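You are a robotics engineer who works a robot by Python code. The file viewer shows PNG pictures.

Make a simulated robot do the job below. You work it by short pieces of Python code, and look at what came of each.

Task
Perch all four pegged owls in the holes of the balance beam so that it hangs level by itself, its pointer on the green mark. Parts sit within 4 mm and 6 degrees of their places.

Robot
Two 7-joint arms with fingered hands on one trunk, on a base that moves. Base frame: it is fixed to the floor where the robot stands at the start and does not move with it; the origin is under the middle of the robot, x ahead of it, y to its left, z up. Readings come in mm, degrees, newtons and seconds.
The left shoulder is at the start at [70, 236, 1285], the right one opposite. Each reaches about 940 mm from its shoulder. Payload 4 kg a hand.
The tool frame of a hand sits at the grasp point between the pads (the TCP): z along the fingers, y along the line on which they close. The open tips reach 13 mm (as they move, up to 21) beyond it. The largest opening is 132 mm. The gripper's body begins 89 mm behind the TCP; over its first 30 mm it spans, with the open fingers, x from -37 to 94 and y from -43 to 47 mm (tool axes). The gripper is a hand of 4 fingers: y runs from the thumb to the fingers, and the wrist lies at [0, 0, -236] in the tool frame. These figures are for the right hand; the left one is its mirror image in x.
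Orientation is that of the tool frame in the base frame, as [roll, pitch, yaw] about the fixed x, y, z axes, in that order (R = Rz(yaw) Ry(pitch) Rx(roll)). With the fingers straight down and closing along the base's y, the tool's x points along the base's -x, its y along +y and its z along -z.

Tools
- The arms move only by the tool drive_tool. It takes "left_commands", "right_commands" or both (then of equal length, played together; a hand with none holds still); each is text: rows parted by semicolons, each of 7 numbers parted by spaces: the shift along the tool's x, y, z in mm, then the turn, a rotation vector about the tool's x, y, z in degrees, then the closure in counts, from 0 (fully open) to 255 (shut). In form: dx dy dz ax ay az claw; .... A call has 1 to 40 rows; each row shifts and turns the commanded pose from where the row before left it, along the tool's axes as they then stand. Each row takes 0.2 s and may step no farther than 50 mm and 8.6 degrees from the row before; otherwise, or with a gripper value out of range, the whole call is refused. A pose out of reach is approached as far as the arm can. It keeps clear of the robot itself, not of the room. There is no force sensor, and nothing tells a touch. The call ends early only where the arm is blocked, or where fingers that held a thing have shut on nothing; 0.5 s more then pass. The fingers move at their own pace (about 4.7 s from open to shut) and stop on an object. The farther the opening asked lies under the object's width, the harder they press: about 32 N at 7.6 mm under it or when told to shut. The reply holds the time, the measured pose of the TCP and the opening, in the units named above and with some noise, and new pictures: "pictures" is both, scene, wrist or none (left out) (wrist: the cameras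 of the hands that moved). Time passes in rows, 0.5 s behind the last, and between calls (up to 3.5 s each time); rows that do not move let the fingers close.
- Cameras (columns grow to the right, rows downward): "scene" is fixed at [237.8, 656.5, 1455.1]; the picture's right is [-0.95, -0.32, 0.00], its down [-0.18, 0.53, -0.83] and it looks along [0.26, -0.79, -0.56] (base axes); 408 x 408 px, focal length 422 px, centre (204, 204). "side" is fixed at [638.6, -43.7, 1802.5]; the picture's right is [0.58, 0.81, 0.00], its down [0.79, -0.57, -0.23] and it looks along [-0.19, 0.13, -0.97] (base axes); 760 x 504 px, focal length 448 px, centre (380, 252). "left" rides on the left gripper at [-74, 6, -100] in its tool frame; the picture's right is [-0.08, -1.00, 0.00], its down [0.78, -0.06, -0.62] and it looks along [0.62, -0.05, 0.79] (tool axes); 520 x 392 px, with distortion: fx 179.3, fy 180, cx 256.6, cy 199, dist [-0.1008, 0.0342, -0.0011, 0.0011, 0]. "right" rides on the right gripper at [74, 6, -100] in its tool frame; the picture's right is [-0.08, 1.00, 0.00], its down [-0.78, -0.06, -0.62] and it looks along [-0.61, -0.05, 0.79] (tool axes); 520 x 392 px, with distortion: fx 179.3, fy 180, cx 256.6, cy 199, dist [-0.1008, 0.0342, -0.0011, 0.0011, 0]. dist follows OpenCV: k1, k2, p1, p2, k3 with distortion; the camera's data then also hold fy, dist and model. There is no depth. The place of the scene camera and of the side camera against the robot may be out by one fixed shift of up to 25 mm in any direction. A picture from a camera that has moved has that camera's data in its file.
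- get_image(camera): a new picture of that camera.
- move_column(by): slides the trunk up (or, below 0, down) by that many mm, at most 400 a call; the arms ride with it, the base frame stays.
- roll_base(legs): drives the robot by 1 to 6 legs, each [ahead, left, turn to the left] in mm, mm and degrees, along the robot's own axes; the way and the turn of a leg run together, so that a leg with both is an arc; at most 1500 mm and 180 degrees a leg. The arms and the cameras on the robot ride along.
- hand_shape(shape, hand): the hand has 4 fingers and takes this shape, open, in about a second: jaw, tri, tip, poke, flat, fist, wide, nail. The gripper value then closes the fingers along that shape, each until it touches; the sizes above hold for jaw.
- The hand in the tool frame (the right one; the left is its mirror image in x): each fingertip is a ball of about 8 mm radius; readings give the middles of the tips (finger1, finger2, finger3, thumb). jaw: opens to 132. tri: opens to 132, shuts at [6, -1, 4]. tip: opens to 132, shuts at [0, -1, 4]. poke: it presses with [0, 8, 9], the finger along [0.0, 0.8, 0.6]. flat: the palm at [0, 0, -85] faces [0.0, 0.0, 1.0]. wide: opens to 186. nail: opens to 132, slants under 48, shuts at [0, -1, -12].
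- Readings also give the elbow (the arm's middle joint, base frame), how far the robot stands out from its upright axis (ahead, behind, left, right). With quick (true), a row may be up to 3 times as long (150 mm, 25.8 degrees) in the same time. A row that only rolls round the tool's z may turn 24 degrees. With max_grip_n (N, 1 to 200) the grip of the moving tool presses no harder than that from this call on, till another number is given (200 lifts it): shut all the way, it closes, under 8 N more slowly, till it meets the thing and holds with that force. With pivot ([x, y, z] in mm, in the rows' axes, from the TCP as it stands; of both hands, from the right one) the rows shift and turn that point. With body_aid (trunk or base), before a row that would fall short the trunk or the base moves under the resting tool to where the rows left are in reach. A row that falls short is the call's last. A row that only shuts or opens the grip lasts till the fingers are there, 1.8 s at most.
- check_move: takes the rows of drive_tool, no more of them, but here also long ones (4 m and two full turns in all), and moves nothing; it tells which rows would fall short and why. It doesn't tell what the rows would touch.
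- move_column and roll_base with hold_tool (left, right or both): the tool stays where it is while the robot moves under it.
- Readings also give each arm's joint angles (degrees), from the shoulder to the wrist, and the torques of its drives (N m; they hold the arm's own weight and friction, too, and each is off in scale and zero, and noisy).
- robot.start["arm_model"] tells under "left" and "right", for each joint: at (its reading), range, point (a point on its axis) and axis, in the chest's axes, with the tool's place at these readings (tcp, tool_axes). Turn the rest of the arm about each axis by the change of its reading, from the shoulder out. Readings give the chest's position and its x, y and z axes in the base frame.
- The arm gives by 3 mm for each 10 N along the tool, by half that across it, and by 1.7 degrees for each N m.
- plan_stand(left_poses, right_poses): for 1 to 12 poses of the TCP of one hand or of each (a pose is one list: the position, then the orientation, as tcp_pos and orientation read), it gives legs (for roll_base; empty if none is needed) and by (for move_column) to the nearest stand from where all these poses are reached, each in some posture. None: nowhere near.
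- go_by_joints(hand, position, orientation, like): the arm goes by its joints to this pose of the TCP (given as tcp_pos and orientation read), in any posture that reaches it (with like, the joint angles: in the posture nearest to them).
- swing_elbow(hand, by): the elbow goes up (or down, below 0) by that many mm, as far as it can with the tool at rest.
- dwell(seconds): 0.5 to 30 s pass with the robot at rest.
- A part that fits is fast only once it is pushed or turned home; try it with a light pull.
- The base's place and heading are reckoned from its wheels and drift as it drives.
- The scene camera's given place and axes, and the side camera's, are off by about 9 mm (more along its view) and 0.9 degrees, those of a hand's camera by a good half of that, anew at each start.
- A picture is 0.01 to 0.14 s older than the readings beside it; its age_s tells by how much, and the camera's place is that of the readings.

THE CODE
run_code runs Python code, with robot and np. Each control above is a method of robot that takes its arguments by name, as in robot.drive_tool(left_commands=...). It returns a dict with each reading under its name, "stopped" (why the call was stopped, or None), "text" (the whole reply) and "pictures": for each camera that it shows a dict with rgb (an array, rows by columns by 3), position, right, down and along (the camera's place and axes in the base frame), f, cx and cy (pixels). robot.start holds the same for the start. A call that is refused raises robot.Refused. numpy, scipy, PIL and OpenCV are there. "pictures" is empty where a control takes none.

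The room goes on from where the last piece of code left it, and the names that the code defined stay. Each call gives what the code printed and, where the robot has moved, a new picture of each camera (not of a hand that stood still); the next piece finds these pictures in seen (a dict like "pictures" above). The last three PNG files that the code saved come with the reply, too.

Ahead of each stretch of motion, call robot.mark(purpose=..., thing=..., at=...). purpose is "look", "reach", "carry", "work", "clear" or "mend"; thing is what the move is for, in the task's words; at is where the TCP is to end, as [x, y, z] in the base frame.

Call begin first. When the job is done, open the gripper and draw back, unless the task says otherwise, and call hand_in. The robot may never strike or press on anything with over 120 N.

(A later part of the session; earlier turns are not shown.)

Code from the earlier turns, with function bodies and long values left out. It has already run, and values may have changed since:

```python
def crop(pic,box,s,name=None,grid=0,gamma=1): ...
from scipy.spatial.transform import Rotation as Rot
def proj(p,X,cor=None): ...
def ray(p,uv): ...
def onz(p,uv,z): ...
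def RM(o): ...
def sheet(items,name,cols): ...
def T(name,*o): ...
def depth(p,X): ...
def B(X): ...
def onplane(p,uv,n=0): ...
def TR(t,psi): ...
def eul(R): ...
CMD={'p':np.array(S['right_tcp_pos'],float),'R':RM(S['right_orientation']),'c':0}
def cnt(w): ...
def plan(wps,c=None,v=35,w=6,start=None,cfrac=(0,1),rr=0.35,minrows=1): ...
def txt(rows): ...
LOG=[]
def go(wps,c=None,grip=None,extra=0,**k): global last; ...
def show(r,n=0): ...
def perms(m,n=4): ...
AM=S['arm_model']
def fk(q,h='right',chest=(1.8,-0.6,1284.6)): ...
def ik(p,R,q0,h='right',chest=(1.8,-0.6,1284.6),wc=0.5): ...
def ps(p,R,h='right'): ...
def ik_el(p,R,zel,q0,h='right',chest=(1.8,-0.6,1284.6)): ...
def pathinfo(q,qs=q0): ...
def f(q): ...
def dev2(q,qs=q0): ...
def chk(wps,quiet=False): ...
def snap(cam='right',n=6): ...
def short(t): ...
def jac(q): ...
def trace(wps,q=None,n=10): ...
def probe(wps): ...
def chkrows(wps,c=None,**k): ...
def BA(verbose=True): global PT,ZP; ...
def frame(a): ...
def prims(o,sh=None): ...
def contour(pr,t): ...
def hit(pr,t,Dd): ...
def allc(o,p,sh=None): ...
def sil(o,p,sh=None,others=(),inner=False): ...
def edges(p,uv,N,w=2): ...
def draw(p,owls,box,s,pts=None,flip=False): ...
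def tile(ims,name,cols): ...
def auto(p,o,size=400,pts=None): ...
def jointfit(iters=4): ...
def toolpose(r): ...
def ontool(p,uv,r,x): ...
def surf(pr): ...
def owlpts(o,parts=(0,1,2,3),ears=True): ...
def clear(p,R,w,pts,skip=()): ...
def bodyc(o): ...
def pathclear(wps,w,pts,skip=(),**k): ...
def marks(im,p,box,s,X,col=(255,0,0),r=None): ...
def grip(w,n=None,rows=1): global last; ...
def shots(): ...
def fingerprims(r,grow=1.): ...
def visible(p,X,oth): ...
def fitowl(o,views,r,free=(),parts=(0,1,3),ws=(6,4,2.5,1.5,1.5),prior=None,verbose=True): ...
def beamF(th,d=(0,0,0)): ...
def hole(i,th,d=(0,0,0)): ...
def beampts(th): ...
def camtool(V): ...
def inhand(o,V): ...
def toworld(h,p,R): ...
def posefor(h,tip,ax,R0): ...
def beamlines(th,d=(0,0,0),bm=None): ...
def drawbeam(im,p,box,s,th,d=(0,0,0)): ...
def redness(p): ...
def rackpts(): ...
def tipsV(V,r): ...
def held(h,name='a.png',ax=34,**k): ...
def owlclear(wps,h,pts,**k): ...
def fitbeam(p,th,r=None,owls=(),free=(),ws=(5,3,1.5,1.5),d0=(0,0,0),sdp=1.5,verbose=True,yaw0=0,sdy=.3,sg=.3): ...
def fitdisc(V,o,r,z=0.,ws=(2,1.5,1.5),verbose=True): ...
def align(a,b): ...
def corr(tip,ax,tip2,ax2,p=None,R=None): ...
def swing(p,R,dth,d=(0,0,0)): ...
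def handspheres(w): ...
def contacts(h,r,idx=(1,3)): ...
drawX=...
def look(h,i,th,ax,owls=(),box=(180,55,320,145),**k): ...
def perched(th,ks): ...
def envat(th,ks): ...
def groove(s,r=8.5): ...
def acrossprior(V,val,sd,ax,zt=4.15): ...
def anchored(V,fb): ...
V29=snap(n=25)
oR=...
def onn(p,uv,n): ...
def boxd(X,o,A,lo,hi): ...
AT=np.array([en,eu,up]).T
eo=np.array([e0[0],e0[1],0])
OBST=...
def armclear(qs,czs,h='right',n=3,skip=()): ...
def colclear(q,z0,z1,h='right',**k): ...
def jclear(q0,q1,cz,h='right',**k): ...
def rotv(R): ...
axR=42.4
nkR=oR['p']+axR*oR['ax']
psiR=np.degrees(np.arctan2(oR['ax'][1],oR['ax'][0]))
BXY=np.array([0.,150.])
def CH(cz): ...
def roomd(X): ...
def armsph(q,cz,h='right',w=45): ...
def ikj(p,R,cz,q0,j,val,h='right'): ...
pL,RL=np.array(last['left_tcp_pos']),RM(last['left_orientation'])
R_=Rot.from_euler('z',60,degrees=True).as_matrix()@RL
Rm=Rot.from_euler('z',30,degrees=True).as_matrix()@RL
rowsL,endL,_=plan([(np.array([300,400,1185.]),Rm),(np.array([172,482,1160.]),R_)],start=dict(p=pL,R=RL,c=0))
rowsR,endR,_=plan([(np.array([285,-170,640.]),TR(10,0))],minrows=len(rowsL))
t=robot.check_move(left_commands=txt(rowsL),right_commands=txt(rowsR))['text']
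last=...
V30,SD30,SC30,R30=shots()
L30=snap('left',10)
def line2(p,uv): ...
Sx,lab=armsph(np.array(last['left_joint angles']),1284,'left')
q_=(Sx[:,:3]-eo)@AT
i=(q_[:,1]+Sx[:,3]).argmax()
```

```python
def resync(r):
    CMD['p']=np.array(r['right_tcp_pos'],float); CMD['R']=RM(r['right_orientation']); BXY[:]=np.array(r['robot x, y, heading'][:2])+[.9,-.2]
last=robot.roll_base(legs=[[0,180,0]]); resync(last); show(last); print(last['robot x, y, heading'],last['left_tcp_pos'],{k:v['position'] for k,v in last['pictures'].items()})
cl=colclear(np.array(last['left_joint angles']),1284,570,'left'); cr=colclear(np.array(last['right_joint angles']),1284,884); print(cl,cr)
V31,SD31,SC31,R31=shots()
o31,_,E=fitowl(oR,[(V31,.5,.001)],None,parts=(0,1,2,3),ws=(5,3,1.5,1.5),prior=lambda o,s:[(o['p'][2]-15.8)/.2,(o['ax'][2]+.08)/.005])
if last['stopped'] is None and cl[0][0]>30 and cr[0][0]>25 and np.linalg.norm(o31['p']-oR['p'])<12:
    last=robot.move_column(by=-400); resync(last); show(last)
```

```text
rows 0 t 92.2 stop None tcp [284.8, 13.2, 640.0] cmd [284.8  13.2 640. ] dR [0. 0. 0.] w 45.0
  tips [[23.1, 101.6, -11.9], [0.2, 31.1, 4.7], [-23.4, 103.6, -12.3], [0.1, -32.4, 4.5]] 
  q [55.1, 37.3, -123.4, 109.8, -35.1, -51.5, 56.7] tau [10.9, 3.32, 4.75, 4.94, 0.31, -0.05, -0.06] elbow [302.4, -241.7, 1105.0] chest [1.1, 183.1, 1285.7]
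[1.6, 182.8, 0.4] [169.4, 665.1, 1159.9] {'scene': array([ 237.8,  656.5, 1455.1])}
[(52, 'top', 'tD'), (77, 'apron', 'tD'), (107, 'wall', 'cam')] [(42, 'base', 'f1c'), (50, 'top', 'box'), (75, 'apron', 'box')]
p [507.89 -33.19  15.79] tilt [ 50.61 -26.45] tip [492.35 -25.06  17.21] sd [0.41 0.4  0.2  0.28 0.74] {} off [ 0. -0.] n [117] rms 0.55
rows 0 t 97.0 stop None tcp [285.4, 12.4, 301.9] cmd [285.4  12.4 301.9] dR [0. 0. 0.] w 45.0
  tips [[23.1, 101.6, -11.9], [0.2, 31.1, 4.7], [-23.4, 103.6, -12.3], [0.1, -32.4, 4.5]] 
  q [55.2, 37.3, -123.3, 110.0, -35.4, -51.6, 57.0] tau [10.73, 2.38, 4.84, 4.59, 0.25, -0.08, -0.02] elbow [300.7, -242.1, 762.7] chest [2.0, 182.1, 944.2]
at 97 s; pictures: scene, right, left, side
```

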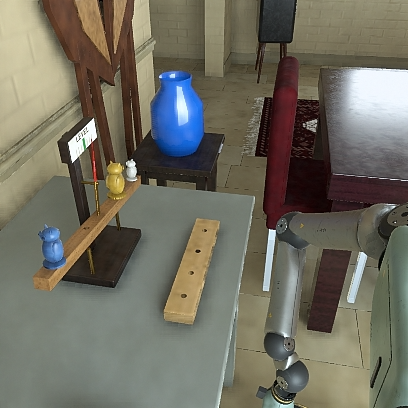

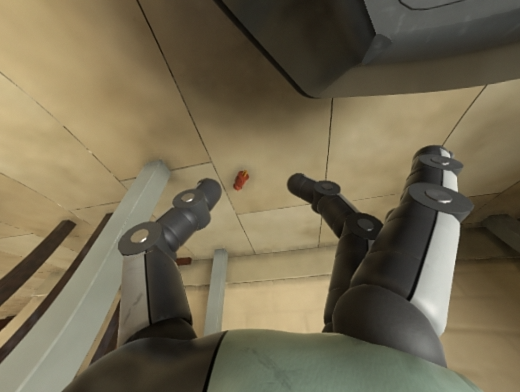

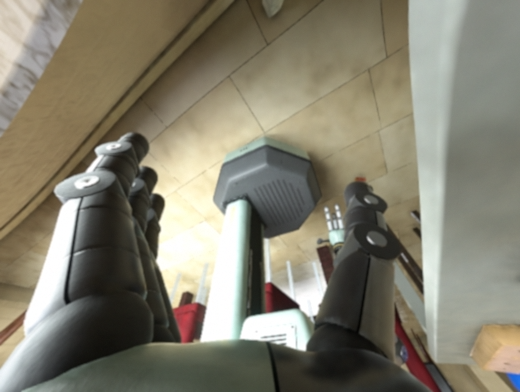

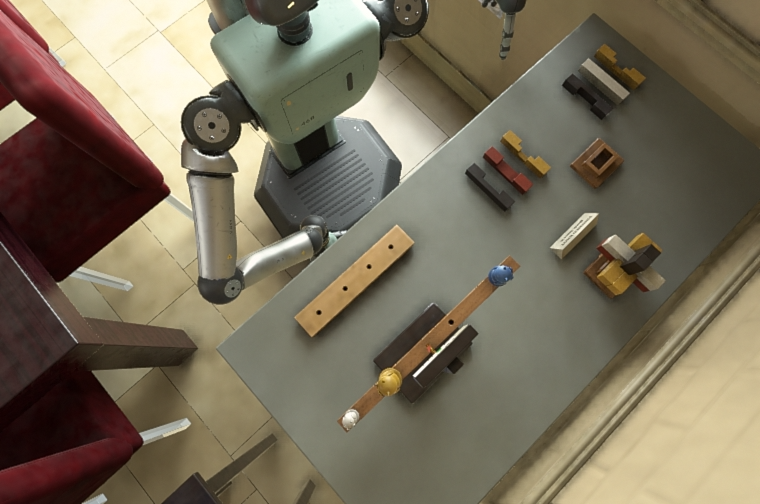

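```python
import inspect
q0=np.array(last['right_joint angles'],float); print(fk(q0,'right',CH(944.2))[0],CMD['p'],BXY)
def stray(q0,q1,cz):
    P=np.array([fk(q0+(q1-q0)*s,'right',CH(cz))[0] for s in np.linspace(0,1,21)]); d=P[-1]-P[0]; u=np.clip((P-P[0])@d/(d@d),0,1)
    return np.linalg.norm(P-P[0]-u[:,None]*d,axis=1).max().round(),(min(P[0,2],P[-1,2])-P[:,2].min()).round()
for t in (15,25,35,45):
  for dx,dz in ((0,60),(-40,60)):
    for j3 in (-35,-20,-5):
        p=nkR+np.array([dx*.89,-dx*.46,dz]); R=TR(t,psiR)
        q,e=ikj(p,R,590,[18,6,-10,85,40,-80,-90],2,j3)
        print(t,dx,dz,q.round(0),round(e,1),'stray',stray(q0,q,944),'J',jclear(q0,q,944,n=2),'C',colclear(q,944,590,n=2,skip=('floor',)))
```

```text
[287.59  12.5  301.92] [285.4  12.4 301.9] [  2.5 182.4]
15 0 60 [  23.    9.  -35.   80.  112.  -98. -142.] 0.0 stray (np.float64(217.0), np.float64(0.0)) J [(-38, 'apron', 'wr'), (17, 'top', 'wr')] C [(1, 'apron', 'wr'), (57, 'top', 'wr')]
15 0 60 [  8.  10. -20.  97.  35. -91. -78.] 0.0 stray (np.float64(256.0), np.float64(0.0)) J [(-33, 'apron', 'wr'), (22, 'top', 'wr')] C [(1, 'apron', 'wr'), (41, 'base', 'upper')]
15 0 60 [  7.   7.  -5.  97. -27. -91. -31.] 0.0 stray (np.float64(254.0), np.float64(0.0)) J [(-38, 'apron', 'wr'), (17, 'top', 'wr')] C [(1, 'apron', 'wr'), (30, 'base', 'upper')]
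15 -40 60 [ 10.  15. -35.  99.  68. -95. -96.] 0.0 stray (np.float64(216.0), np.float64(0.0)) J [(-18, 'apron', 'wr'), (37, 'top', 'wr')] C [(1, 'apron', 'wr'), (57, 'top', 'wr')]
15 -40 60 [  17.   -3.  -20.   88.  117.  -81. -160.] 0.0 stray (np.float64(310.0), np.float64(0.0)) J [(-78, 'apron', 'wr'), (-22, 'top', 'wr')] C [(1, 'apron', 'wr'), (16, 'base', 'upper')]
15 -40 60 [  2.   6.  -5. 103. -36. -93. -21.] 0.0 stray (np.float64(250.0), np.float64(0.0)) J [(-36, 'apron', 'wr'), (19, 'top', 'wr')] C [(1, 'apron', 'wr'), (14, 'base', 'upper')]
25 0 60 [  8.  15. -32.  99.  52. -83. -82.] 4.2 stray (np.float64(247.0), np.float64(0.0)) J [(-6, 'apron', 'wr'), (49, 'top', 'wr')] C [(15, 'apron', 'wr'), (59, 'base', 'upper')]
25 0 60 [   7.   -0.  -20.   95.   73.  -73. -117.] 0.0 stray (np.float64(333.0), np.float64(0.0)) J [(-51, 'apron', 'wr'), (4, 'top', 'wr')] C [(-8, 'base', 'upper'), (15, 'apron', 'wr')]
25 0 60 [   7.  -15.   -5.   95.   73.  -62. -135.] 0.0 stray (np.float64(424.0), np.float64(0.0)) J [(-84, 'apron', 'wr'), (-51, 'top', 'wr')] C [(4, 'base', 'upper'), (10, 'apron', 'fore')]
25 -40 60 [  3.  23. -35. 107.  28. -85. -53.] 0.0 stray (np.float64(207.0), np.float64(0.0)) J [(8, 'apron', 'wr'), (55, 'top', 'upper')] C [(15, 'apron', 'wr'), (71, 'top', 'wr')]
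25 -40 60 [  7.  22. -21. 105. -56. -85.  17.] 1.5 stray (np.float64(168.0), np.float64(0.0)) J [(-1, 'apron', 'fore'), (52, 'top', 'fore')] C [(9, 'apron', 'wr'), (63, 'top', 'fore')]
25 -40 60 [   2.  -20.   -5.  102.   75.  -57. -140.] 0.0 stray (np.float64(451.0), np.float64(0.0)) J [(-82, 'apron', 'wr'), (-60, 'top', 'wr')] C [(3, 'apron', 'fore'), (8, 'base', 'upper')]
35 0 60 [  4.  15. -35. 100.  58. -70. -84.] 0.0 stray (np.float64(272.0), np.float64(0.0)) J [(9, 'apron', 'wr'), (55, 'top', 'upper')] C [(36, 'apron', 'wr'), (43, 'base', 'fore')]
35 0 60 [  -0.   -1.  -20.  100.   61.  -60. -107.] 0.0 stray (np.float64(369.0), np.float64(0.0)) J [(-35, 'apron', 'wr'), (20, 'top', 'wr')] C [(-14, 'base', 'upper'), (36, 'apron', 'wr')]
35 0 60 [  -2.  -17.   -5.  100.   57.  -50. -123.] 0.0 stray (np.float64(464.0), np.float64(0.0)) J [(-83, 'apron', 'wr'), (-36, 'top', 'wr')] C [(1, 'base', 'upper'), (34, 'apron', 'wr')]
35 -40 60 [ -1.   9. -35. 104.  71. -65. -99.] 0.0 stray (np.float64(301.0), np.float64(0.0)) J [(-1, 'apron', 'wr'), (54, 'top', 'wr')] C [(3, 'base', 'fore'), (37, 'apron', 'wr')]
35 -40 60 [  -6.   -6.  -20.  105.   66.  -55. -114.] 0.0 stray (np.float64(394.0), np.float64(0.0)) J [(-45, 'apron', 'wr'), (10, 'top', 'wr')] C [(-13, 'base', 'upper'), (37, 'apron', 'wr')]
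35 -40 60 [  -8.  -23.   -5.  106.   57.  -46. -127.] 0.0 stray (np.float64(489.0), np.float64(0.0)) J [(-83, 'apron', 'wr'), (-47, 'top', 'wr')] C [(12, 'base', 'upper'), (37, 'apron', 'wr')]
45 0 60 [ -1.  12. -35. 100.  61. -54. -87.] 0.0 stray (np.float64(311.0), np.float64(0.0)) J [(23, 'apron', 'wr'), (55, 'top', 'upper')] C [(11, 'base', 'fore'), (63, 'apron', 'wr')]
45 0 60 [  -6.   -3.  -20.  101.   54.  -45. -100.] 0.0 stray (np.float64(400.0), np.float64(0.0)) J [(-17, 'apron', 'wr'), (38, 'top', 'wr')] C [(-15, 'base', 'upper'), (63, 'apron', 'wr')]
45 0 60 [  -8.  -19.   -5.  102.   45.  -37. -114.] 0.0 stray (np.float64(493.0), np.float64(0.0)) J [(-73, 'apron', 'wr'), (-17, 'top', 'wr')] C [(3, 'base', 'upper'), (63, 'apron', 'wr')]
45 -40 60 [ -6.   8. -35. 104.  66. -49. -94.] 0.0 stray (np.float64(335.0), np.float64(0.0)) J [(20, 'apron', 'wr'), (55, 'top', 'upper')] C [(-13, 'base', 'fore'), (70, 'apron', 'wr')]
45 -40 60 [ -12.   -7.  -20.  105.   56.  -40. -106.] 0.0 stray (np.float64(425.0), np.float64(0.0)) J [(-23, 'apron', 'wr'), (29, 'top', 'wr')] C [(-9, 'base', 'upper'), (70, 'apron', 'wr')]
45 -40 60 [ -15.  -24.   -5.  106.   43.  -33. -118.] 0.0 stray (np.float64(517.0), np.float64(0.0)) J [(-74, 'apron', 'wr'), (-27, 'top', 'wr')] C [(14, 'base', 'fore'), (70, 'apron', 'wr')]
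at 97 s; pictures: none, as the robot has not moved
```

```python
RNG=np.array(AM['right']['range'])
def wrap(q): return (q+180)%360-180
def fam(p,R,cz,j3s=(-135,-120,-105,-90,-75,-60,-45,-30,-15,0,15)):
    out=[]
    for j3 in j3s:
        sols=[]
        for w0 in ([-35,-52,57],[30,-110,-90],[-60,-110,30],[60,-70,-90]):
            q,e=ikj(p,R,cz,[30,25,j3,80]+w0,2,j3); q=wrap(q)
            if e<.5 and not any(np.abs(q-s).max()<2 for s in sols): sols.append(q)
        for q in sols:
            m=np.minimum(q-RNG[:,0],RNG[:,1]-q).min()
            if m>-3: out.append((q,m))
    return out
for cz in (590,680):
  for t in (-12,5,25):
    R=TR(t,psiR); p=nkR-R@[0,0,3.2]; print('cz',cz,'t',t)
    for q,m in fam(p,R,cz): print('   ',q.round(0),'m',round(m),'elb',fk(q,'right',CH(cz))[2][3].round(0),armclear([q],[cz],n=1,skip=('floor',)))
```

```text
cz 590 t -12
    [  81.   21. -135.   62.  -45.   24.   76.] m 12 elb [ 397. -157.  518.] [(28, 'leg', 'upper')]
    [  75.   24. -120.   58.  -57.   17.   66.] m 27 elb [ 386. -169.  492.] [(25, 'leg', 'upper')]
    [  69.   25. -105.   54.  -66.    8.   58.] m 18 elb [ 375. -174.  467.] [(26, 'leg', 'fore')]
    [ 63.  26. -90.  50. -73.  -2.  51.] m 11 elb [ 364. -174.  443.] [(28, 'leg', 'fore')]
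    [ 58.  25. -75.  47. -79. -13.  45.] m 5 elb [ 354. -171.  422.] [(30, 'leg', 'fore')]
    [ 53.  23. -60.  44. -83. -25.  39.] m 1 elb [ 345. -164.  403.] [(33, 'leg', 'fore')]
    [ 48.  21. -45.  41. -86. -37.  34.] m -2 elb [ 336. -154.  386.] [(35, 'leg', 'fore')]
    [  23.   -1.    0.   66.   25. -101.  -87.] m 14 elb [236. -46. 283.] [(59, 'base', 'upper')]
    [  37.   -5.    0.   43.   85.  -92. -144.] m -1 elb [306. -20. 334.] [(109, 'base', 'upper')]
    [ 36.   4.  15.  43. -84. -92.   7.] m 0 elb [298. -88. 327.] [(40, 'leg', 'fore')]
    [  23.   -3.   15.   66.  -30. -101.  -45.] m 14 elb [239. -43. 284.] [(60, 'base', 'upper')]
cz 590 t 5
    [  84.   26. -135.   81.  -42.   -3.   85.] m 12 elb [ 391. -183.  536.] [(12, 'leg', 'upper')]
    [  77.   31. -120.   79.  -51.  -10.   77.] m 27 elb [ 373. -206.  504.] [(12, 'leg', 'fore')]
    [  69.   34. -105.   77.  -58.  -16.   70.] m 26 elb [ 355. -219.  472.] [(14, 'leg', 'fore')]
    [ 60.  35. -90.  76. -64. -23.  64.] m 20 elb [ 336. -225.  440.] [(18, 'leg', 'fore')]
    [ 52.  34. -75.  74. -70. -31.  57.] m 14 elb [ 317. -223.  409.] [(23, 'leg', 'fore')]
    [ 44.  32. -60.  73. -74. -40.  51.] m 10 elb [ 298. -215.  379.] [(30, 'leg', 'fore')]
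    [ 37.  28. -45.  71. -78. -49.  45.] m 6 elb [ 279. -199.  351.] [(39, 'leg', 'fore')]
    [ 30.  23. -30.  70. -81. -60.  37.] m 3 elb [ 261. -175.  324.] [(47, 'leg', 'fore')]
    [ 25.  16. -15.  70. -82. -72.  27.] m 2 elb [ 243. -143.  300.] [(57, 'leg', 'fore')]
    [ 11.   2.   0.  83. -20. -90. -43.] m 25 elb [169. -67. 256.] [(24, 'base', 'upper')]
    [  21.  -10.    0.   70.   80.  -78. -140.] m 4 elb [226.  10. 284.] [(25, 'base', 'upper')]
cz 590 t 25
    [  81.   25. -135.   91.  -43.  -34.   94.] m 12 elb [ 390. -178.  519.] [(16, 'leg', 'upper')]
    [  73.   32. -120.   90.  -48.  -40.   84.] m 27 elb [ 364. -211.  484.] [(20, 'leg', 'upper')]
    [  63.   36. -105.   90.  -52.  -45.   74.] m 32 elb [ 336. -232.  449.] [(33, 'leg', 'fore')]
    [ 53.  38. -90.  89. -54. -51.  65.] m 30 elb [ 308. -242.  416.] [(44, 'leg', 'fore')]
    [ 43.  38. -75.  89. -54. -57.  55.] m 30 elb [ 277. -244.  383.] [(56, 'leg', 'fore')]
    [ 32.  37. -60.  90. -52. -63.  43.] m 32 elb [ 244. -239.  351.] [(69, 'leg', 'fore')]
    [ 21.  33. -45.  91. -44. -69.  25.] m 40 elb [ 204. -224.  317.] [(86, 'leg', 'fore')]
    [  8.  24. -30.  94. -12. -75. -18.] m 40 elb [ 142. -179.  273.] [(111, 'base', 'upper')]
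    [  2.  -1. -15.  90.  48. -66. -96.] m 22 elb [116. -36. 245.] [(-13, 'base', 'upper')]
    [   4.  -16.    0.   89.   54.  -56. -120.] m 7 elb [125.  45. 260.] [(1, 'base', 'upper')]
cz 680 t -12
    [  65.   11. -135.   35.  -43.   31.   69.] m 12 elb [377. -99. 517.] [(90, 'leg', 'upper')]
    [  60.    9. -120.   24.  -55.   25.   54.] m 22 elb [366. -82. 496.] [(105, 'leg', 'fore')]
    [ 47.  10. -30.  13. -59. -47.  -2.] m 11 elb [345. -97. 467.] [(54, 'leg', 'fore')]
    [ 40.  10. -15.  23. -56. -61.  -9.] m 21 elb [ 318. -107.  439.] [(47, 'leg', 'fore')]
    [ 33.   7.   0.  35. -44. -75. -25.] m 30 elb [285. -94. 408.] [(56, 'leg', 'fore')]
    [  34.   -7.   15.   35.   43.  -75. -111.] m 16 elb [293. -17. 413.] [(110, 'leg', 'tP')]
cz 680 t 5
    [  71.   19. -135.   63.  -36.   -1.   81.] m 12 elb [ 382. -146.  552.] [(45, 'leg', 'upper')]
    [  65.   23. -120.   61.  -43.   -7.   70.] m 27 elb [ 365. -165.  529.] [(42, 'leg', 'upper')]
    [  59.   26. -105.   59.  -49.  -14.   61.] m 35 elb [ 347. -177.  506.] [(44, 'leg', 'fore')]
    [ 52.  27. -90.  58. -53. -22.  51.] m 31 elb [ 328. -183.  482.] [(46, 'leg', 'fore')]
    [ 45.  27. -75.  57. -56. -31.  42.] m 28 elb [ 308. -184.  460.] [(49, 'leg', 'fore')]
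    [ 39.  26. -60.  56. -57. -39.  33.] m 27 elb [ 287. -179.  437.] [(52, 'leg', 'fore')]
    [ 32.  23. -45.  57. -56. -49.  22.] m 28 elb [ 265. -169.  414.] [(57, 'leg', 'fore')]
    [ 25.  19. -30.  58. -52. -59.   9.] m 32 elb [ 240. -152.  391.] [(65, 'leg', 'fore')]
    [ 18.  13. -15.  62. -39. -69. -14.] m 36 elb [ 208. -121.  366.] [(82, 'leg', 'fore')]
    [ 14.  -5.   0.  65.  24. -73. -85.] m 18 elb [185. -25. 352.] [(79, 'base', 'fore')]
    [  20.  -15.   15.   59.   49.  -62. -119.] m 8 elb [218.  29. 374.] [(100, 'base', 'fore')]
cz 680 t 25
    [  69.   20. -135.   74.  -33.  -32.   86.] m 12 elb [ 375. -150.  538.] [(46, 'leg', 'upper')]
    [  62.   26. -120.   74.  -35.  -38.   73.] m 27 elb [ 350. -181.  513.] [(45, 'leg', 'upper')]
    [  53.   30. -105.   74.  -35.  -43.   60.] m 42 elb [ 321. -201.  486.] [(58, 'leg', 'fore')]
    [ 44.  32. -90.  74. -34. -49.  47.] m 50 elb [ 289. -212.  459.] [(69, 'leg', 'fore')]
    [ 35.  33. -75.  75. -30. -53.  33.] m 54 elb [ 255. -215.  431.] [(82, 'leg', 'fore')]
    [ 25.  31. -60.  76. -22. -58.  15.] m 54 elb [ 217. -207.  403.] [(99, 'leg', 'fore')]
    [ 15.  26. -45.  77.  -9. -61.  -9.] m 49 elb [ 176. -182.  373.] [(121, 'leg', 'tP')]
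    [  6.  15. -30.  77.  10. -61. -41.] m 38 elb [ 137. -129.  346.] [(97, 'base', 'upper')]
    [  3.   2. -15.  75.  26. -56. -72.] m 25 elb [119. -55. 335.] [(51, 'base', 'fore')]
    [  3. -11.   0.  74.  34. -49. -95.] m 12 elb [123.  13. 342.] [(49, 'base', 'fore')]
    [   6.  -21.   15.   74.   36.  -41. -113.] m 2 elb [138.  67. 359.] [(61, 'base', 'fore')]
at 97 s; pictures: none, as the robot has not moved
```

```python
for c,r in LOG:
    R=RM(r['right_orientation']); z=R[:,2]
    print(r['clock'],np.round(r['right_tcp_pos']),'tilt %.0f psi %.0f'%(np.degrees(np.arccos(-z[2])),np.degrees(np.arctan2(-R[0,1],R[1,1]))),'w',r['right_width'],np.round(r['right_joint angles']),np.round(r['right_elbow']),round(r['chest position'][2]))
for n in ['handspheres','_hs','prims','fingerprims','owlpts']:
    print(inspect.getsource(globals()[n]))
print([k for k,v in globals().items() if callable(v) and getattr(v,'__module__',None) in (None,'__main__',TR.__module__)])
```

```text
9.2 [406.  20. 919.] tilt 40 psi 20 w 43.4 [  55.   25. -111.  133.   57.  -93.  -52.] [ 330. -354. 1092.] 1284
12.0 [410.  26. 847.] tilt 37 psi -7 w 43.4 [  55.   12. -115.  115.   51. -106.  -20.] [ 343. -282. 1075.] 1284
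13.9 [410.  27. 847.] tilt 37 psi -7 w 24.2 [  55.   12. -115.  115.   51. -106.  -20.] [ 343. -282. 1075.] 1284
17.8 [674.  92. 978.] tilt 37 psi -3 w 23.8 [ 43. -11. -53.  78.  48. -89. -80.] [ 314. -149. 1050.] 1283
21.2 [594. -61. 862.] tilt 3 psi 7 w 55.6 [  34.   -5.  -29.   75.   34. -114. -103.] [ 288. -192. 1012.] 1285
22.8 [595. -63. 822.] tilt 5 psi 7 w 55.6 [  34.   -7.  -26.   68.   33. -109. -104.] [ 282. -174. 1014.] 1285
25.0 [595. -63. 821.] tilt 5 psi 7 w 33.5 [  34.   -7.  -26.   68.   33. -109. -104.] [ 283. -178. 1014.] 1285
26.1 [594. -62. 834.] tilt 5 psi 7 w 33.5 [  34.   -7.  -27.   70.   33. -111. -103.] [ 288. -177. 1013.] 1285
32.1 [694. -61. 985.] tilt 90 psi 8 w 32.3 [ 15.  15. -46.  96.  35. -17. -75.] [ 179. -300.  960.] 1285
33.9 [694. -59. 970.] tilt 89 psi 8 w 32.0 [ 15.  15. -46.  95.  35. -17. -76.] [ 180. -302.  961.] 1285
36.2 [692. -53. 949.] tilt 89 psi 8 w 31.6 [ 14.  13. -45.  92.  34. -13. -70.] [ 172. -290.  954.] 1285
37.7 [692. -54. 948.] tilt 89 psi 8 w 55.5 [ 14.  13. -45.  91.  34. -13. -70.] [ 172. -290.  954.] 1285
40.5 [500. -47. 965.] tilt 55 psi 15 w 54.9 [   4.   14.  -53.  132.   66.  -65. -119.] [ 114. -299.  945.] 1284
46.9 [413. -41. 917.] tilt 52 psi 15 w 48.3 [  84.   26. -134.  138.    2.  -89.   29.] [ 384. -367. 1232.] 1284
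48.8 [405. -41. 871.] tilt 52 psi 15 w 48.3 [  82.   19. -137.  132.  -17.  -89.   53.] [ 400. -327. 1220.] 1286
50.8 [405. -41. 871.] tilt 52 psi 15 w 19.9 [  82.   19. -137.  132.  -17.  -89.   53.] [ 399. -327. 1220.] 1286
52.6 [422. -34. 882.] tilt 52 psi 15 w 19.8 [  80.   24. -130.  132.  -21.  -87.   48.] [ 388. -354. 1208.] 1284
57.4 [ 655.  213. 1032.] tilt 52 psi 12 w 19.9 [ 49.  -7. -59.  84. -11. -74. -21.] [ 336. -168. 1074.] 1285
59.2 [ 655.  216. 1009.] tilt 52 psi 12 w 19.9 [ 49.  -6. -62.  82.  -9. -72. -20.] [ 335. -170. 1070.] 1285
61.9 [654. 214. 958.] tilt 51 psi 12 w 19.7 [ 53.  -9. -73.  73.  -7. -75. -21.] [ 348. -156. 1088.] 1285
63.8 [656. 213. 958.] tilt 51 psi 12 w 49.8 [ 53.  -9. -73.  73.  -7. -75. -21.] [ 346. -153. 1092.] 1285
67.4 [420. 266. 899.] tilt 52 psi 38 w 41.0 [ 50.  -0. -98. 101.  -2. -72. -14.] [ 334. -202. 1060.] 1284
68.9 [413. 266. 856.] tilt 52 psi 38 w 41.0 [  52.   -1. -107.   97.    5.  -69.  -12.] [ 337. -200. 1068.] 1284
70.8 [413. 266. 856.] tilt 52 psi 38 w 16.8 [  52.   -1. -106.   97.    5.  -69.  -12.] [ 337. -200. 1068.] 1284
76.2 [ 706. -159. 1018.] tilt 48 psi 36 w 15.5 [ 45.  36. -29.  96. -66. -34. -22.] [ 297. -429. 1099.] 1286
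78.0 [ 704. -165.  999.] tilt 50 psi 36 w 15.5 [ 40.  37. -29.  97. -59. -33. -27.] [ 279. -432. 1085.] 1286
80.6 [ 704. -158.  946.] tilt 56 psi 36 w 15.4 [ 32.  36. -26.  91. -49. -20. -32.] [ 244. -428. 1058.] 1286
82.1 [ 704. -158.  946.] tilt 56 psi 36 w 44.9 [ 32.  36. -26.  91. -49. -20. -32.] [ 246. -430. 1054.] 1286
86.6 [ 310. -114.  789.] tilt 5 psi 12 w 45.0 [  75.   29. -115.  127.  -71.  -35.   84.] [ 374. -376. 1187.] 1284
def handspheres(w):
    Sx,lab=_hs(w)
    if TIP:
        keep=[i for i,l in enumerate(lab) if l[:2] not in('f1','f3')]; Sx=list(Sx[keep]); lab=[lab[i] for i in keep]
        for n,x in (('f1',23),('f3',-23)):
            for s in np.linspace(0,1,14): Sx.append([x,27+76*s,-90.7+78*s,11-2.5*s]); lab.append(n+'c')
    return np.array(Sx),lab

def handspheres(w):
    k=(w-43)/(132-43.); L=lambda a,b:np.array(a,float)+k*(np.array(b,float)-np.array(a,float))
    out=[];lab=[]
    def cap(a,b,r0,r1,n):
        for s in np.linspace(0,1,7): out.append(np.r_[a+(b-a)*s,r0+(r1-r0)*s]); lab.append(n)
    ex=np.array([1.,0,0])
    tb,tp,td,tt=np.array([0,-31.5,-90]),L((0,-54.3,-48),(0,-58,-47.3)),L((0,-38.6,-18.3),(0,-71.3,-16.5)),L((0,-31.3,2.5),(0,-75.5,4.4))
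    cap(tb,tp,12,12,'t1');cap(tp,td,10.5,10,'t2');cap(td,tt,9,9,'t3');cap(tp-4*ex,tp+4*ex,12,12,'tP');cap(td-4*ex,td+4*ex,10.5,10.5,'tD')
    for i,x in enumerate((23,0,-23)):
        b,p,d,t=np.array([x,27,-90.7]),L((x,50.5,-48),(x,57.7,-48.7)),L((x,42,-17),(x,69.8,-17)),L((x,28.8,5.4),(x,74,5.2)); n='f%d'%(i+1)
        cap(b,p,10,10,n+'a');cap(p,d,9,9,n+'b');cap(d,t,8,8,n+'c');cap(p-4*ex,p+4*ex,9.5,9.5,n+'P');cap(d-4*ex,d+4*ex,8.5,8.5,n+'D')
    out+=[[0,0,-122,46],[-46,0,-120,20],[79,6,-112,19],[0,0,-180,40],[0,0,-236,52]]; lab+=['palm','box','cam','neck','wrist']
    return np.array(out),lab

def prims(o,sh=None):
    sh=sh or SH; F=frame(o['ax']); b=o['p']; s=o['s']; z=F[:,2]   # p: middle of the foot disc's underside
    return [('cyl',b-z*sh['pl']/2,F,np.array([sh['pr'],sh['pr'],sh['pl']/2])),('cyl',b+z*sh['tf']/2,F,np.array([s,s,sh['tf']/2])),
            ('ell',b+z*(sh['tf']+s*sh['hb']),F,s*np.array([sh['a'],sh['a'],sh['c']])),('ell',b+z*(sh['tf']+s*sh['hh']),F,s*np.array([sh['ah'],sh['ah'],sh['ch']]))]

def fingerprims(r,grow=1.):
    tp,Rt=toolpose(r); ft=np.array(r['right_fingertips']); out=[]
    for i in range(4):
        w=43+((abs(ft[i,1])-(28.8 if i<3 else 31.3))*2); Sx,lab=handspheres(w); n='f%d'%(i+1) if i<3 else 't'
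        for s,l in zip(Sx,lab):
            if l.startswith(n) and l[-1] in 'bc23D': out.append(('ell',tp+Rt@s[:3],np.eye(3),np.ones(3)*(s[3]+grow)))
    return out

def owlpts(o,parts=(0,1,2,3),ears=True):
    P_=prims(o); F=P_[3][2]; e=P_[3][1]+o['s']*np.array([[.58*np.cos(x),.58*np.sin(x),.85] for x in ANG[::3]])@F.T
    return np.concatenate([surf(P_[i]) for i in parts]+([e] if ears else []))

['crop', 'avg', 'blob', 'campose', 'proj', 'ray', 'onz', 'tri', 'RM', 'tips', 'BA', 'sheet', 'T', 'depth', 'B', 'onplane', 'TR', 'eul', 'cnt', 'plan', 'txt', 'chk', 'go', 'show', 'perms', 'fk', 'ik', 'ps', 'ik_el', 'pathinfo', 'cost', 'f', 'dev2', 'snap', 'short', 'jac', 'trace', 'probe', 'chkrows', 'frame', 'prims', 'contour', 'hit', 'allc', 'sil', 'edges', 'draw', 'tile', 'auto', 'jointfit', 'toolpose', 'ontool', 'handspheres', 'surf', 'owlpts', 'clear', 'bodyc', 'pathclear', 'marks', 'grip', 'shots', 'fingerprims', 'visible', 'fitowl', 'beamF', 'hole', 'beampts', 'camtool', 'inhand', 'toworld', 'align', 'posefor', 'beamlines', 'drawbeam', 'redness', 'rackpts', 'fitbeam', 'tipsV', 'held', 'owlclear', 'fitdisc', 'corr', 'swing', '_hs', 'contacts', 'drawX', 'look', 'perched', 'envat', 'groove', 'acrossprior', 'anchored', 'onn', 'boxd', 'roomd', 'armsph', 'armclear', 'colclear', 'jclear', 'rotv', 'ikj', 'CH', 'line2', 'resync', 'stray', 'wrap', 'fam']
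at 97 s; pictures: none, as the robot has not moved
```

```python
print(robot.check_move(right_commands='0 0 -20 0 0 0 166')['text'][:600])
for cz in (690,):
  for t in (-5,0):
    R=TR(t,psiR); p=nkR-R@[0,0,3.2]; print('cz',cz,'t',t)
    for q,m in fam(p,R,cz,j3s=(-135,-120,-105,-90,-75,-60,-45)): print('   ',q.round(0),'m',round(m),'elb',fk(q,'right',CH(cz))[2][3].round(0),armclear([q],[cz],n=1,skip=('floor',)))
  R=TR(8,psiR); p=nkR+[-10,5,60]; print('pre')
  for q,m in fam(p,R,cz,j3s=(-135,-120,-105,-90,-75,-60,-45)): print('   ',q.round(0),'m',round(m),'elb',fk(q,'right',CH(944))[2][3].round(0),colclear(q,944,cz,skip=('floor',)))
```

```text
every row is in reach
right fingertips at the last pose, as now bent (base frame): [[257.0, 115.0, 327.0], [282.0, 44.0, 314.0], [302.0, 116.0, 335.0], [282.0, -20.0, 316.0]]
cz 690 t -5
    [  67.   15. -135.   48.  -38.   17.   75.] m 12 elb [ 379. -121.  540.] [(69, 'leg', 'upper')]
    [  63.   17. -120.   44.  -47.   11.   63.] m 27 elb [ 368. -129.  522.] [(68, 'leg', 'upper')]
    [  58.   18. -105.   40.  -54.    2.   52.] m 30 elb [ 357. -131.  505.] [(69, 'leg', 'fore')]
    [ 54.  18. -90.  36. -59.  -7.  43.] m 25 elb [ 347. -131.  490.] [(68, 'leg', 'fore')]
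    [ 50.  18. -75.  34. -62. -18.  34.] m 22 elb [ 337. -131.  477.] [(66, 'leg', 'fore')]
    [ 45.  17. -60.  33. -63. -29.  25.] m 21 elb [ 326. -131.  464.] [(62, 'leg', 'fore')]
    [ 41.  17. -45.  34. -62. -40.  16.] m 22 elb [ 312. -131.  449.] [(57, 'leg', 'fore')]
cz 690 t 0
    [  69.   17. -135.   55.  -36.    8.   78.] m 12 elb [ 380. -133.  549.] [(57, 'leg', 'upper')]
    [  64.   20. -120.   52.  -45.    2.   67.] m 27 elb [ 366. -147.  529.] [(54, 'leg', 'upper')]
    [  58.   22. -105.   50.  -51.   -6.   57.] m 33 elb [ 352. -156.  509.] [(54, 'leg', 'fore')]
    [ 53.  23. -90.  48. -55. -15.  47.] m 29 elb [ 337. -159.  490.] [(55, 'leg', 'fore')]
    [ 47.  23. -75.  46. -58. -24.  38.] m 26 elb [ 321. -160.  471.] [(54, 'leg', 'fore')]
    [ 42.  22. -60.  45. -59. -34.  29.] m 25 elb [ 305. -157.  453.] [(54, 'leg', 'fore')]
    [ 36.  20. -45.  46. -59. -44.  19.] m 25 elb [ 287. -151.  434.] [(56, 'leg', 'fore')]
pre
    [  78.   23. -135.   78.  -39.   -9.   85.] m 12 elb [ 388. -171.  856.] [(-74, 'apron', 'fore'), (-68, 'top', 'fore'), (22, 'leg', 'upper')]
    [  71.   29. -120.   76.  -47.  -15.   76.] m 27 elb [ 368. -195.  827.] [(-61, 'apron', 'fore'), (-48, 'top', 'fore'), (23, 'leg', 'upper')]
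    [  63.   32. -105.   75.  -53.  -22.   68.] m 31 elb [ 346. -210.  797.] [(-46, 'apron', 'fore'), (-28, 'top', 'fore'), (27, 'leg', 'fore')]
    [ 55.  33. -90.  73. -58. -29.  60.] m 26 elb [ 324. -217.  767.] [(-31, 'apron', 'fore'), (-3, 'top', 'fore'), (33, 'leg', 'fore')]
    [ 46.  33. -75.  72. -61. -36.  53.] m 23 elb [ 302. -216.  739.] [(-15, 'apron', 'fore'), (21, 'top', 'fore'), (40, 'leg', 'fore')]
    [ 38.  31. -60.  72. -64. -44.  45.] m 20 elb [ 278. -209.  711.] [(3, 'apron', 'fore'), (47, 'leg', 'fore'), (47, 'top', 'fore')]
    [ 31.  28. -45.  71. -65. -53.  35.] m 19 elb [ 254. -195.  683.] [(25, 'apron', 'fore'), (54, 'leg', 'fore'), (70, 'top', 'fore')]
at 97 s; pictures: scene, side
```

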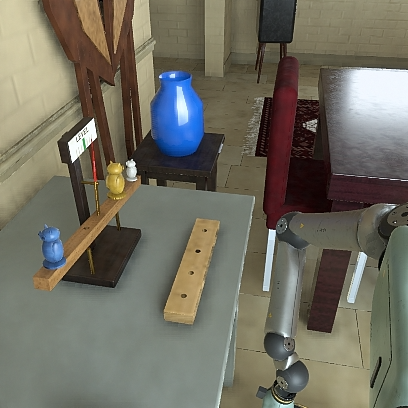

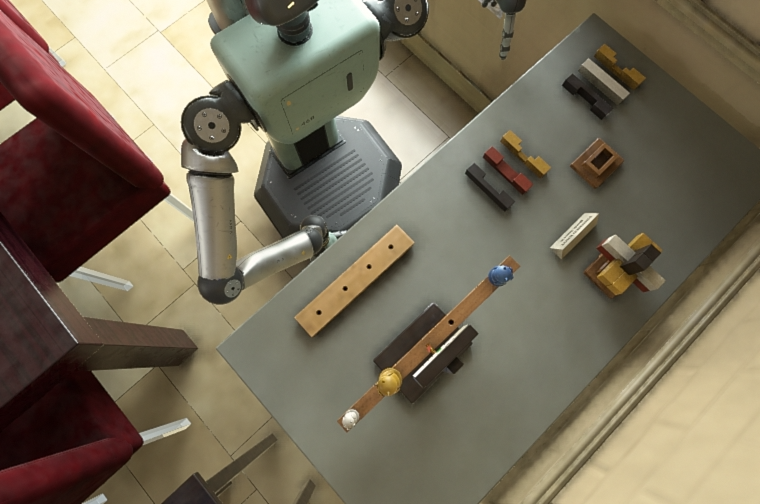

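```python
def jac2(q,cz):
    a,b,_=fk(q,'right',CH(cz)); J=np.zeros((6,7))
    for i in range(7):
        d=np.array(q,float); d[i]+=.01; a2,b2,_=fk(d,'right',CH(cz)); J[:3,i]=(a2-a)/.01; J[3:,i]=5*Rot.from_matrix(b2@np.linalg.inv(b)).as_rotvec(degrees=True)/.01
    return a,b,J
def trace2(wps,cz,q=None,start=None,**k):
    q=np.array(last['right_joint angles'],float) if q is None else np.array(q,float); out=[]
    for p,R in plan(wps,start=start,v=15,w=3,**k)[2]:
        for it in range(2):
            a,b,J=jac2(q,cz); q=q+np.linalg.pinv(J)@np.r_[p-a,5*Rot.from_matrix(R@b.T).as_rotvec(degrees=True)]
        out.append(q.copy())
    return np.array(out)
def report(qs,cz):
    m=np.minimum(qs-RNG[:,0],RNG[:,1]-qs).min(0)
    print('  q',qs[-1].round(0),'margin',m.round(0),'elb',fk(qs[-1],'right',CH(cz))[2][3].round(0),armclear(qs,[cz]*len(qs),n=3,skip=('floor',)))
for p,t in (((430,-40,325),15),((430,-40,325),25),((450,-45,325),30),((470,-45,330),40)):
    R=TR(t,psiR); print(p,t,chkrows([(p,R)])); qs=trace2([(p,R)],944); report(qs,944); print('  col',colclear(qs[-1],944,690))
    Rg=TR(-3,psiR); pg=nkR-Rg@[0,0,3.2]
    q2=trace2([(pg+[0,0,50],Rg),(pg,Rg)],690,qs[-1],dict(p=np.array(p)-[0,0,254.],R=R,c=0)); report(q2,690)
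print(armclear([q0],[944]))
```

```text
(430, -40, 325) 15 ok
  q [  59.   39. -110.   98.  -49.  -43.   79.] margin [111.  61.  24.  34.  35.  64.  93.] elb [ 314. -249.  786.] [(11, 'apron', 'fore'), (21, 'top', 'fore'), (57, 'leg', 'fore')]
  col [(11, 'apron', 'fore'), (21, 'top', 'fore'), (57, 'floor', 'f2c')]
  q [  59.   20. -107.   45.  -52.   -0.   56.] margin [107.  43.  38.  43.  28.  73.  94.] elb [ 357. -142.  509.] [(25, 'leg', 'fore'), (96, 'base', 'cam'), (130, 'apron', 'upper')]
(430, -40, 325) 25 ok
  q [  55.   38. -110.  100.  -45.  -58.   78.] margin [114.  61.  24.  34.  39.  57.  94.] elb [ 305. -245.  769.] [(39, 'apron', 'fore'), (43, 'top', 'fore'), (72, 'leg', 'fore')]
  col [(39, 'apron', 'fore'), (43, 'top', 'fore'), (58, 'floor', 'f2c')]
  q [  58.   20. -103.   44.  -53.   -2.   53.] margin [108.  43.  37.  42.  26.  58.  94.] elb [ 354. -143.  505.] [(26, 'leg', 'fore'), (75, 'base', 'cam'), (136, 'apron', 'upper')]
(450, -45, 325) 30 ok
  q [  55.   37. -111.   98.  -40.  -62.   74.] margin [114.  60.  24.  34.  44.  53.  98.] elb [ 305. -240.  765.] [(41, 'apron', 'fore'), (44, 'top', 'fore'), (72, 'leg', 'fore')]
  col [(41, 'apron', 'fore'), (44, 'top', 'fore'), (58, 'floor', 'f2c')]
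  q [  57.   20. -101.   43.  -54.   -3.   52.] margin [109.  43.  36.  41.  25.  54.  98.] elb [ 352. -143.  503.] [(27, 'leg', 'fore'), (83, 'base', 'cam'), (139, 'apron', 'upper')]
(470, -45, 330) 40 ok
  q [  54.   34. -116.   96.  -28.  -72.   68.] margin [114.  57.  24.  34.  49.  43. 104.] elb [ 310. -226.  758.] [(46, 'top', 'fore'), (50, 'apron', 'fore'), (71, 'leg', 'upper')]
  col [(46, 'top', 'fore'), (50, 'apron', 'fore'), (62, 'floor', 'f1c')]
  q [ 55.  20. -95.  42. -56.  -7.  48.] margin [112.  43.  32.  40.  23.  44. 104.] elb [ 347. -144.  496.] [(29, 'leg', 'fore'), (84, 'base', 'cam'), (150, 'apron', 'upper')]
[(55, 'top', 'upper'), (79, 'leg', 'upper'), (80, 'apron', 'upper')]
at 97 s; pictures: scene, side
```

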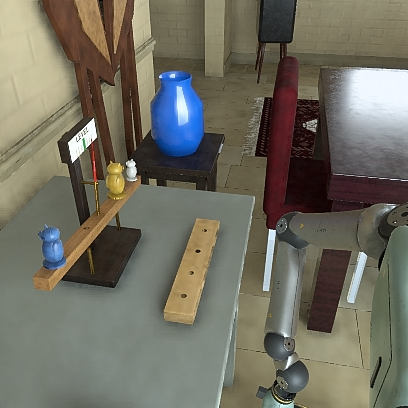

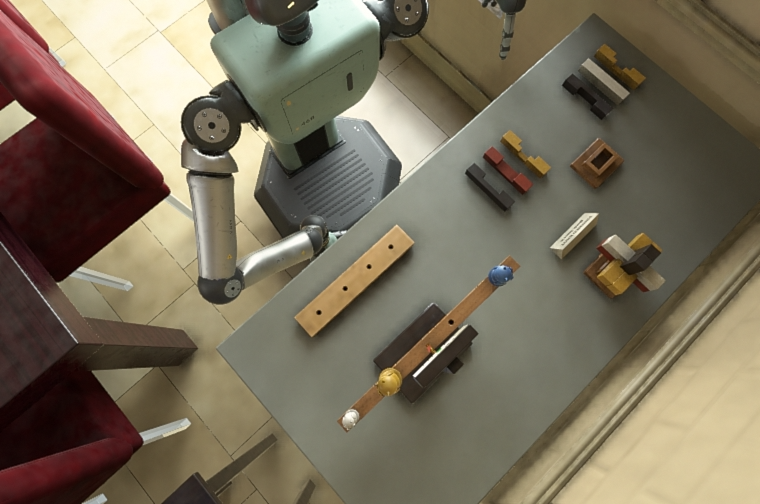

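```python
p1=np.array([440,-32,298.]); R1=TR(25,-22)
print(chkrows([(p1,R1)])); qs=trace2([(p1,R1)],944); report(qs,944); print('  col',colclear(qs[-1],944,710))
cl=armclear(qs,[944]*len(qs),n=1,skip=('floor',))[0][0]
assert cl>=40
robot.mark(purpose='mend',thing='red owl',at=[544,-52,15])
r=go([(p1,R1)],v=30,w=5)
q=np.array(r['right_joint angles']); print(armclear([q],[r['chest position'][2]]),colclear(q,944,710)); print(colclear(np.array(r['left_joint angles']),944,710,'left'))
```

```text
ok
  q [  55.   36. -115.   95.  -34.  -55.   67.] margin [114.  59.  24.  34.  49.  60. 105.] elb [ 310. -234.  764.] [(43, 'top', 'fore'), (44, 'apron', 'fore'), (70, 'leg', 'fore')]
  col [(43, 'top', 'fore'), (44, 'apron', 'fore'), (51, 'floor', 'f2c')]
rows 8 t 99.1 stop None tcp [437.1, -31.1, 298.6] cmd [440. -32. 298.] dR [ 0.05 -0.13 -0.26] w 45.0
  tips [[23.1, 101.6, -11.9], [0.2, 31.1, 4.7], [-23.4, 103.6, -12.3], [0.1, -32.4, 4.5]] 
  q [55.0, 36.1, -114.7, 95.4, -33.7, -55.3, 67.0] tau [14.17, 3.85, 6.56, 3.47, 0.28, -0.35, 0.03] elbow [310.5, -237.0, 762.0] chest [2.3, 182.0, 943.7]
[(44, 'top', 'fore'), (45, 'apron', 'fore'), (72, 'leg', 'fore')] [(44, 'top', 'fore'), (45, 'apron', 'fore'), (52, 'floor', 'f2c')]
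[(52, 'top', 'tD'), (77, 'apron', 'tD'), (107, 'wall', 'cam')]
at 99 s; pictures: scene, right, side
```

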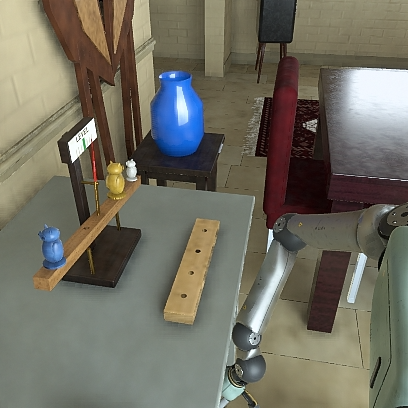

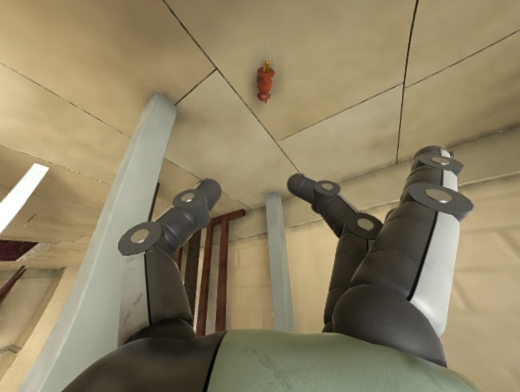

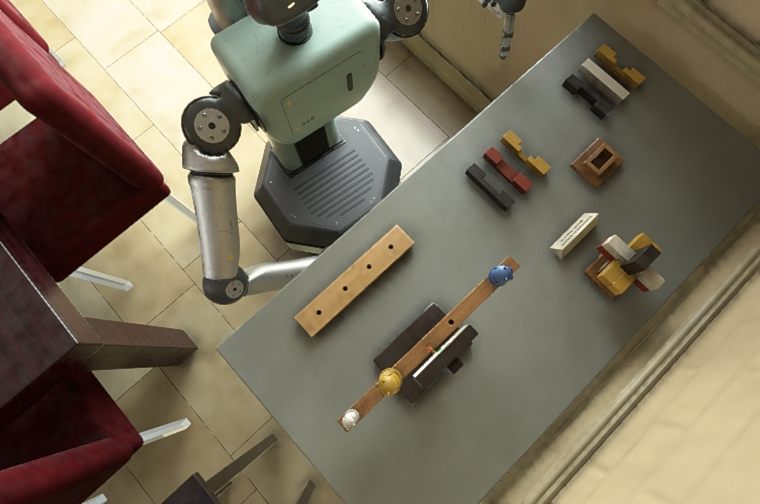

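```python
V32,_,_,r32=shots()
robot.mark(purpose='mend',thing='red owl',at=[437,-31,64])
r=robot.move_column(by=-234); last=r; resync(r); show(r); print([l for l in r['text'].split('\n') if 'reach' in l or 'travel' in l or 'heading' in l or 'chest' in l])
V33,SD,SC,r33=shots()
o33,_,E=fitowl(o31,[(V33,.3,.001)],r33)
print(o33['ax'],np.degrees(np.arctan2(o33['ax'][1],o33['ax'][0])),'neck',o33['p']+axR*o33['ax'])
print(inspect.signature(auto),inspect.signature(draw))
u=proj(V33,(o33['p']+20*o33['ax'])[None])[0].astype(int); box=(u[0]-60,u[1]-60,u[0]+60,u[1]+60); draw(V33,[o33],box,7).save('a.png')
```

```text
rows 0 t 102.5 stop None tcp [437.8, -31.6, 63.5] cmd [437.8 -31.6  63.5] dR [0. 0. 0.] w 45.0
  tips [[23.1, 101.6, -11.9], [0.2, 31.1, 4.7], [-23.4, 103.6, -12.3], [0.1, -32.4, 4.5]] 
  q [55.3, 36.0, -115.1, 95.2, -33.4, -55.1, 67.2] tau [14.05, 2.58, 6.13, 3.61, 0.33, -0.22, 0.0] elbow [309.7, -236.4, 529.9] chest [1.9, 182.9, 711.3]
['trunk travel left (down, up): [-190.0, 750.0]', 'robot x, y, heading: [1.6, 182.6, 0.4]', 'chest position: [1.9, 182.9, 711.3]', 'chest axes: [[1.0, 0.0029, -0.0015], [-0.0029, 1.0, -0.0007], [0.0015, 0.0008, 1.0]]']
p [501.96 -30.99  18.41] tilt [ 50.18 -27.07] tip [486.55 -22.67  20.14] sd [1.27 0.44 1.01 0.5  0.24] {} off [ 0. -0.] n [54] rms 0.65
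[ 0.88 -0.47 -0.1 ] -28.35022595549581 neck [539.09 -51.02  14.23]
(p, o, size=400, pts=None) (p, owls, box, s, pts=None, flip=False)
at 103 s; pictures: scene, right, left, side, a.png
```

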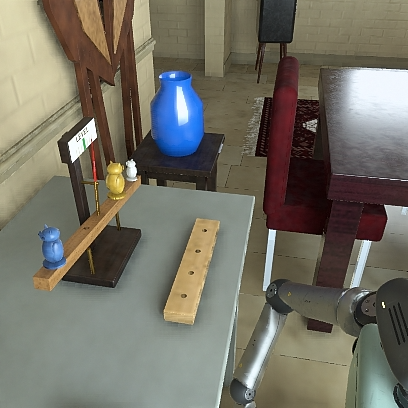

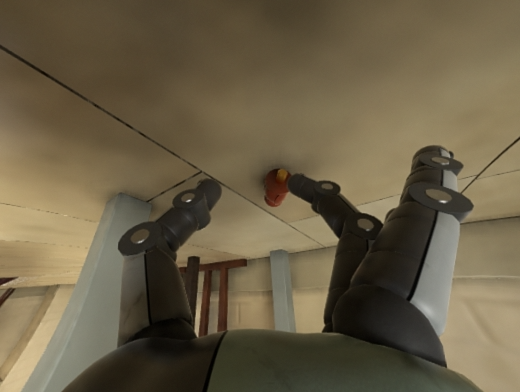

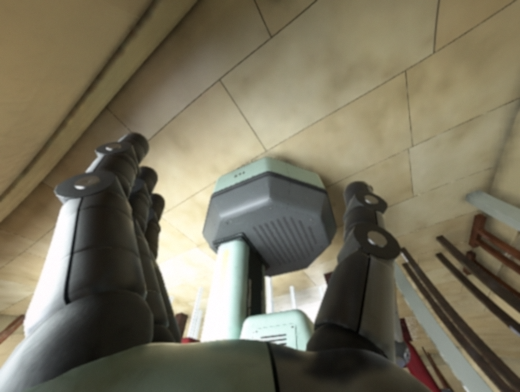

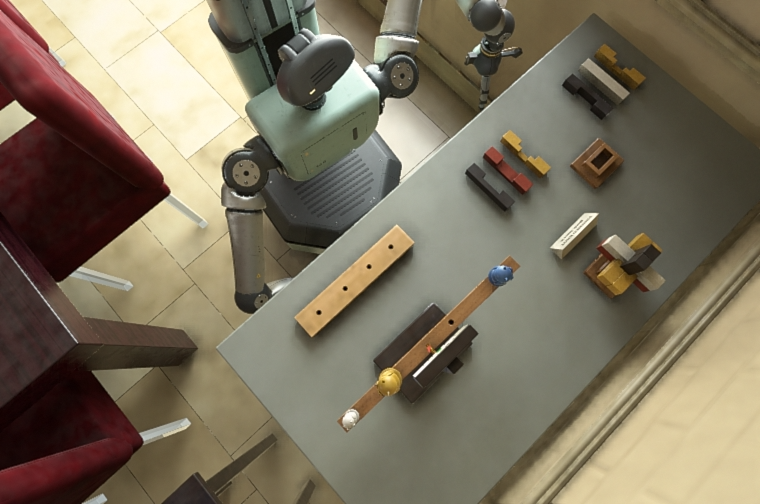

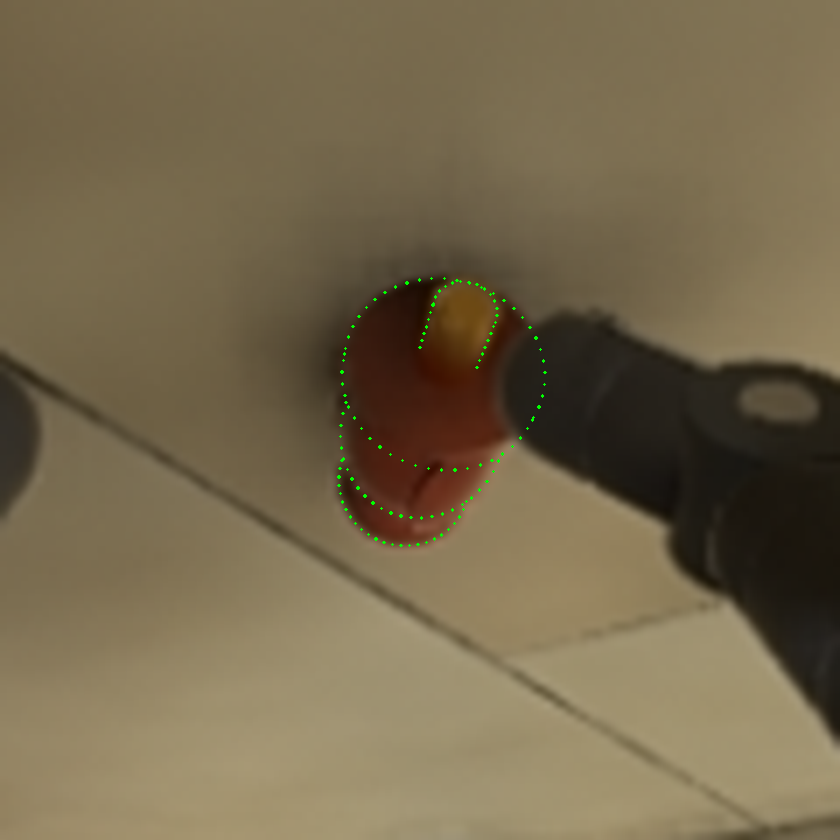

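```python
o34,_,E=fitowl(o33,[(V33,.3,.3),(V32,.3,.3)],r33)
print(o34['ax'],np.degrees(np.arctan2(o34['ax'][1],o34['ax'][0])),'neck',o34['p']+axR*o34['ax'])
print(last['left_tcp_pos'],last['left_joint angles'])
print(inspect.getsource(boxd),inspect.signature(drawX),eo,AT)
lo,hi=OBST['leg']; X=np.array([eo+AT@[a,b,z] for a in (lo[0],hi[0]) for b in (lo[1],hi[1]) for z in np.arange(0,520,8)])
drawX(draw(V32,[],(0,0,300,392),3),V32,(0,0,300,392),3,X).save('a.png')
nk=o34['p']+axR*o34['ax']; psiR=np.degrees(np.arctan2(o34['ax'][1],o34['ax'][0]))
for t in (-4,-2,0,3):
    Rg=TR(t,psiR); pg=nk-Rg@[0,0,3.2]; w=[(pg+[-20,10,45],TR(t+3,psiR)),(pg+[0,0,14],Rg),(pg,Rg)]
    print(t,chkrows(w)); qs=trace2(w,711); report(qs,711)
```

```text
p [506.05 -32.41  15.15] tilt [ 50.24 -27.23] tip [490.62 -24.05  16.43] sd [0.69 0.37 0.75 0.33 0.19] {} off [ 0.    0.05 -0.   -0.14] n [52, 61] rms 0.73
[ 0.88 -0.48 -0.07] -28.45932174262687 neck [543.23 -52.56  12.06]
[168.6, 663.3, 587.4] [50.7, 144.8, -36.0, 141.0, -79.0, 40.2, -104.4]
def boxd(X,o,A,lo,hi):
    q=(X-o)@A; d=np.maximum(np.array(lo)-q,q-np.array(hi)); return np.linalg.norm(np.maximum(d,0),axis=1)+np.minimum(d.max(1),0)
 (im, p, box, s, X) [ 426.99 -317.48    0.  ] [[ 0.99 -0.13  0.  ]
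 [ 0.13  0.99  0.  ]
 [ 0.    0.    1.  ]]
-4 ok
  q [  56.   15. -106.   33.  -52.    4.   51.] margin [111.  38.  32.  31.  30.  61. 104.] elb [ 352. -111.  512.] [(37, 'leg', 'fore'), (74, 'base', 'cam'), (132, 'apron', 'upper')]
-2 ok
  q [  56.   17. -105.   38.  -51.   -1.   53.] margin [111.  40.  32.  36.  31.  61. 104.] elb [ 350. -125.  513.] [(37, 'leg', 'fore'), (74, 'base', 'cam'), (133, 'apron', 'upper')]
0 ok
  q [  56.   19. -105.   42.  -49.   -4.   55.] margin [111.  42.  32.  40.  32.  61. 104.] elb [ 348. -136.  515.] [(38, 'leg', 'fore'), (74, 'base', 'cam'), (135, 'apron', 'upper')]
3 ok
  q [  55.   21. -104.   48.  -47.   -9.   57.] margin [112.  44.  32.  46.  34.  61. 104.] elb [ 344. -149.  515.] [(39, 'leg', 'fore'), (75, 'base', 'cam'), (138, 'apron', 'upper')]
at 103 s; pictures: scene, side, a.png
```

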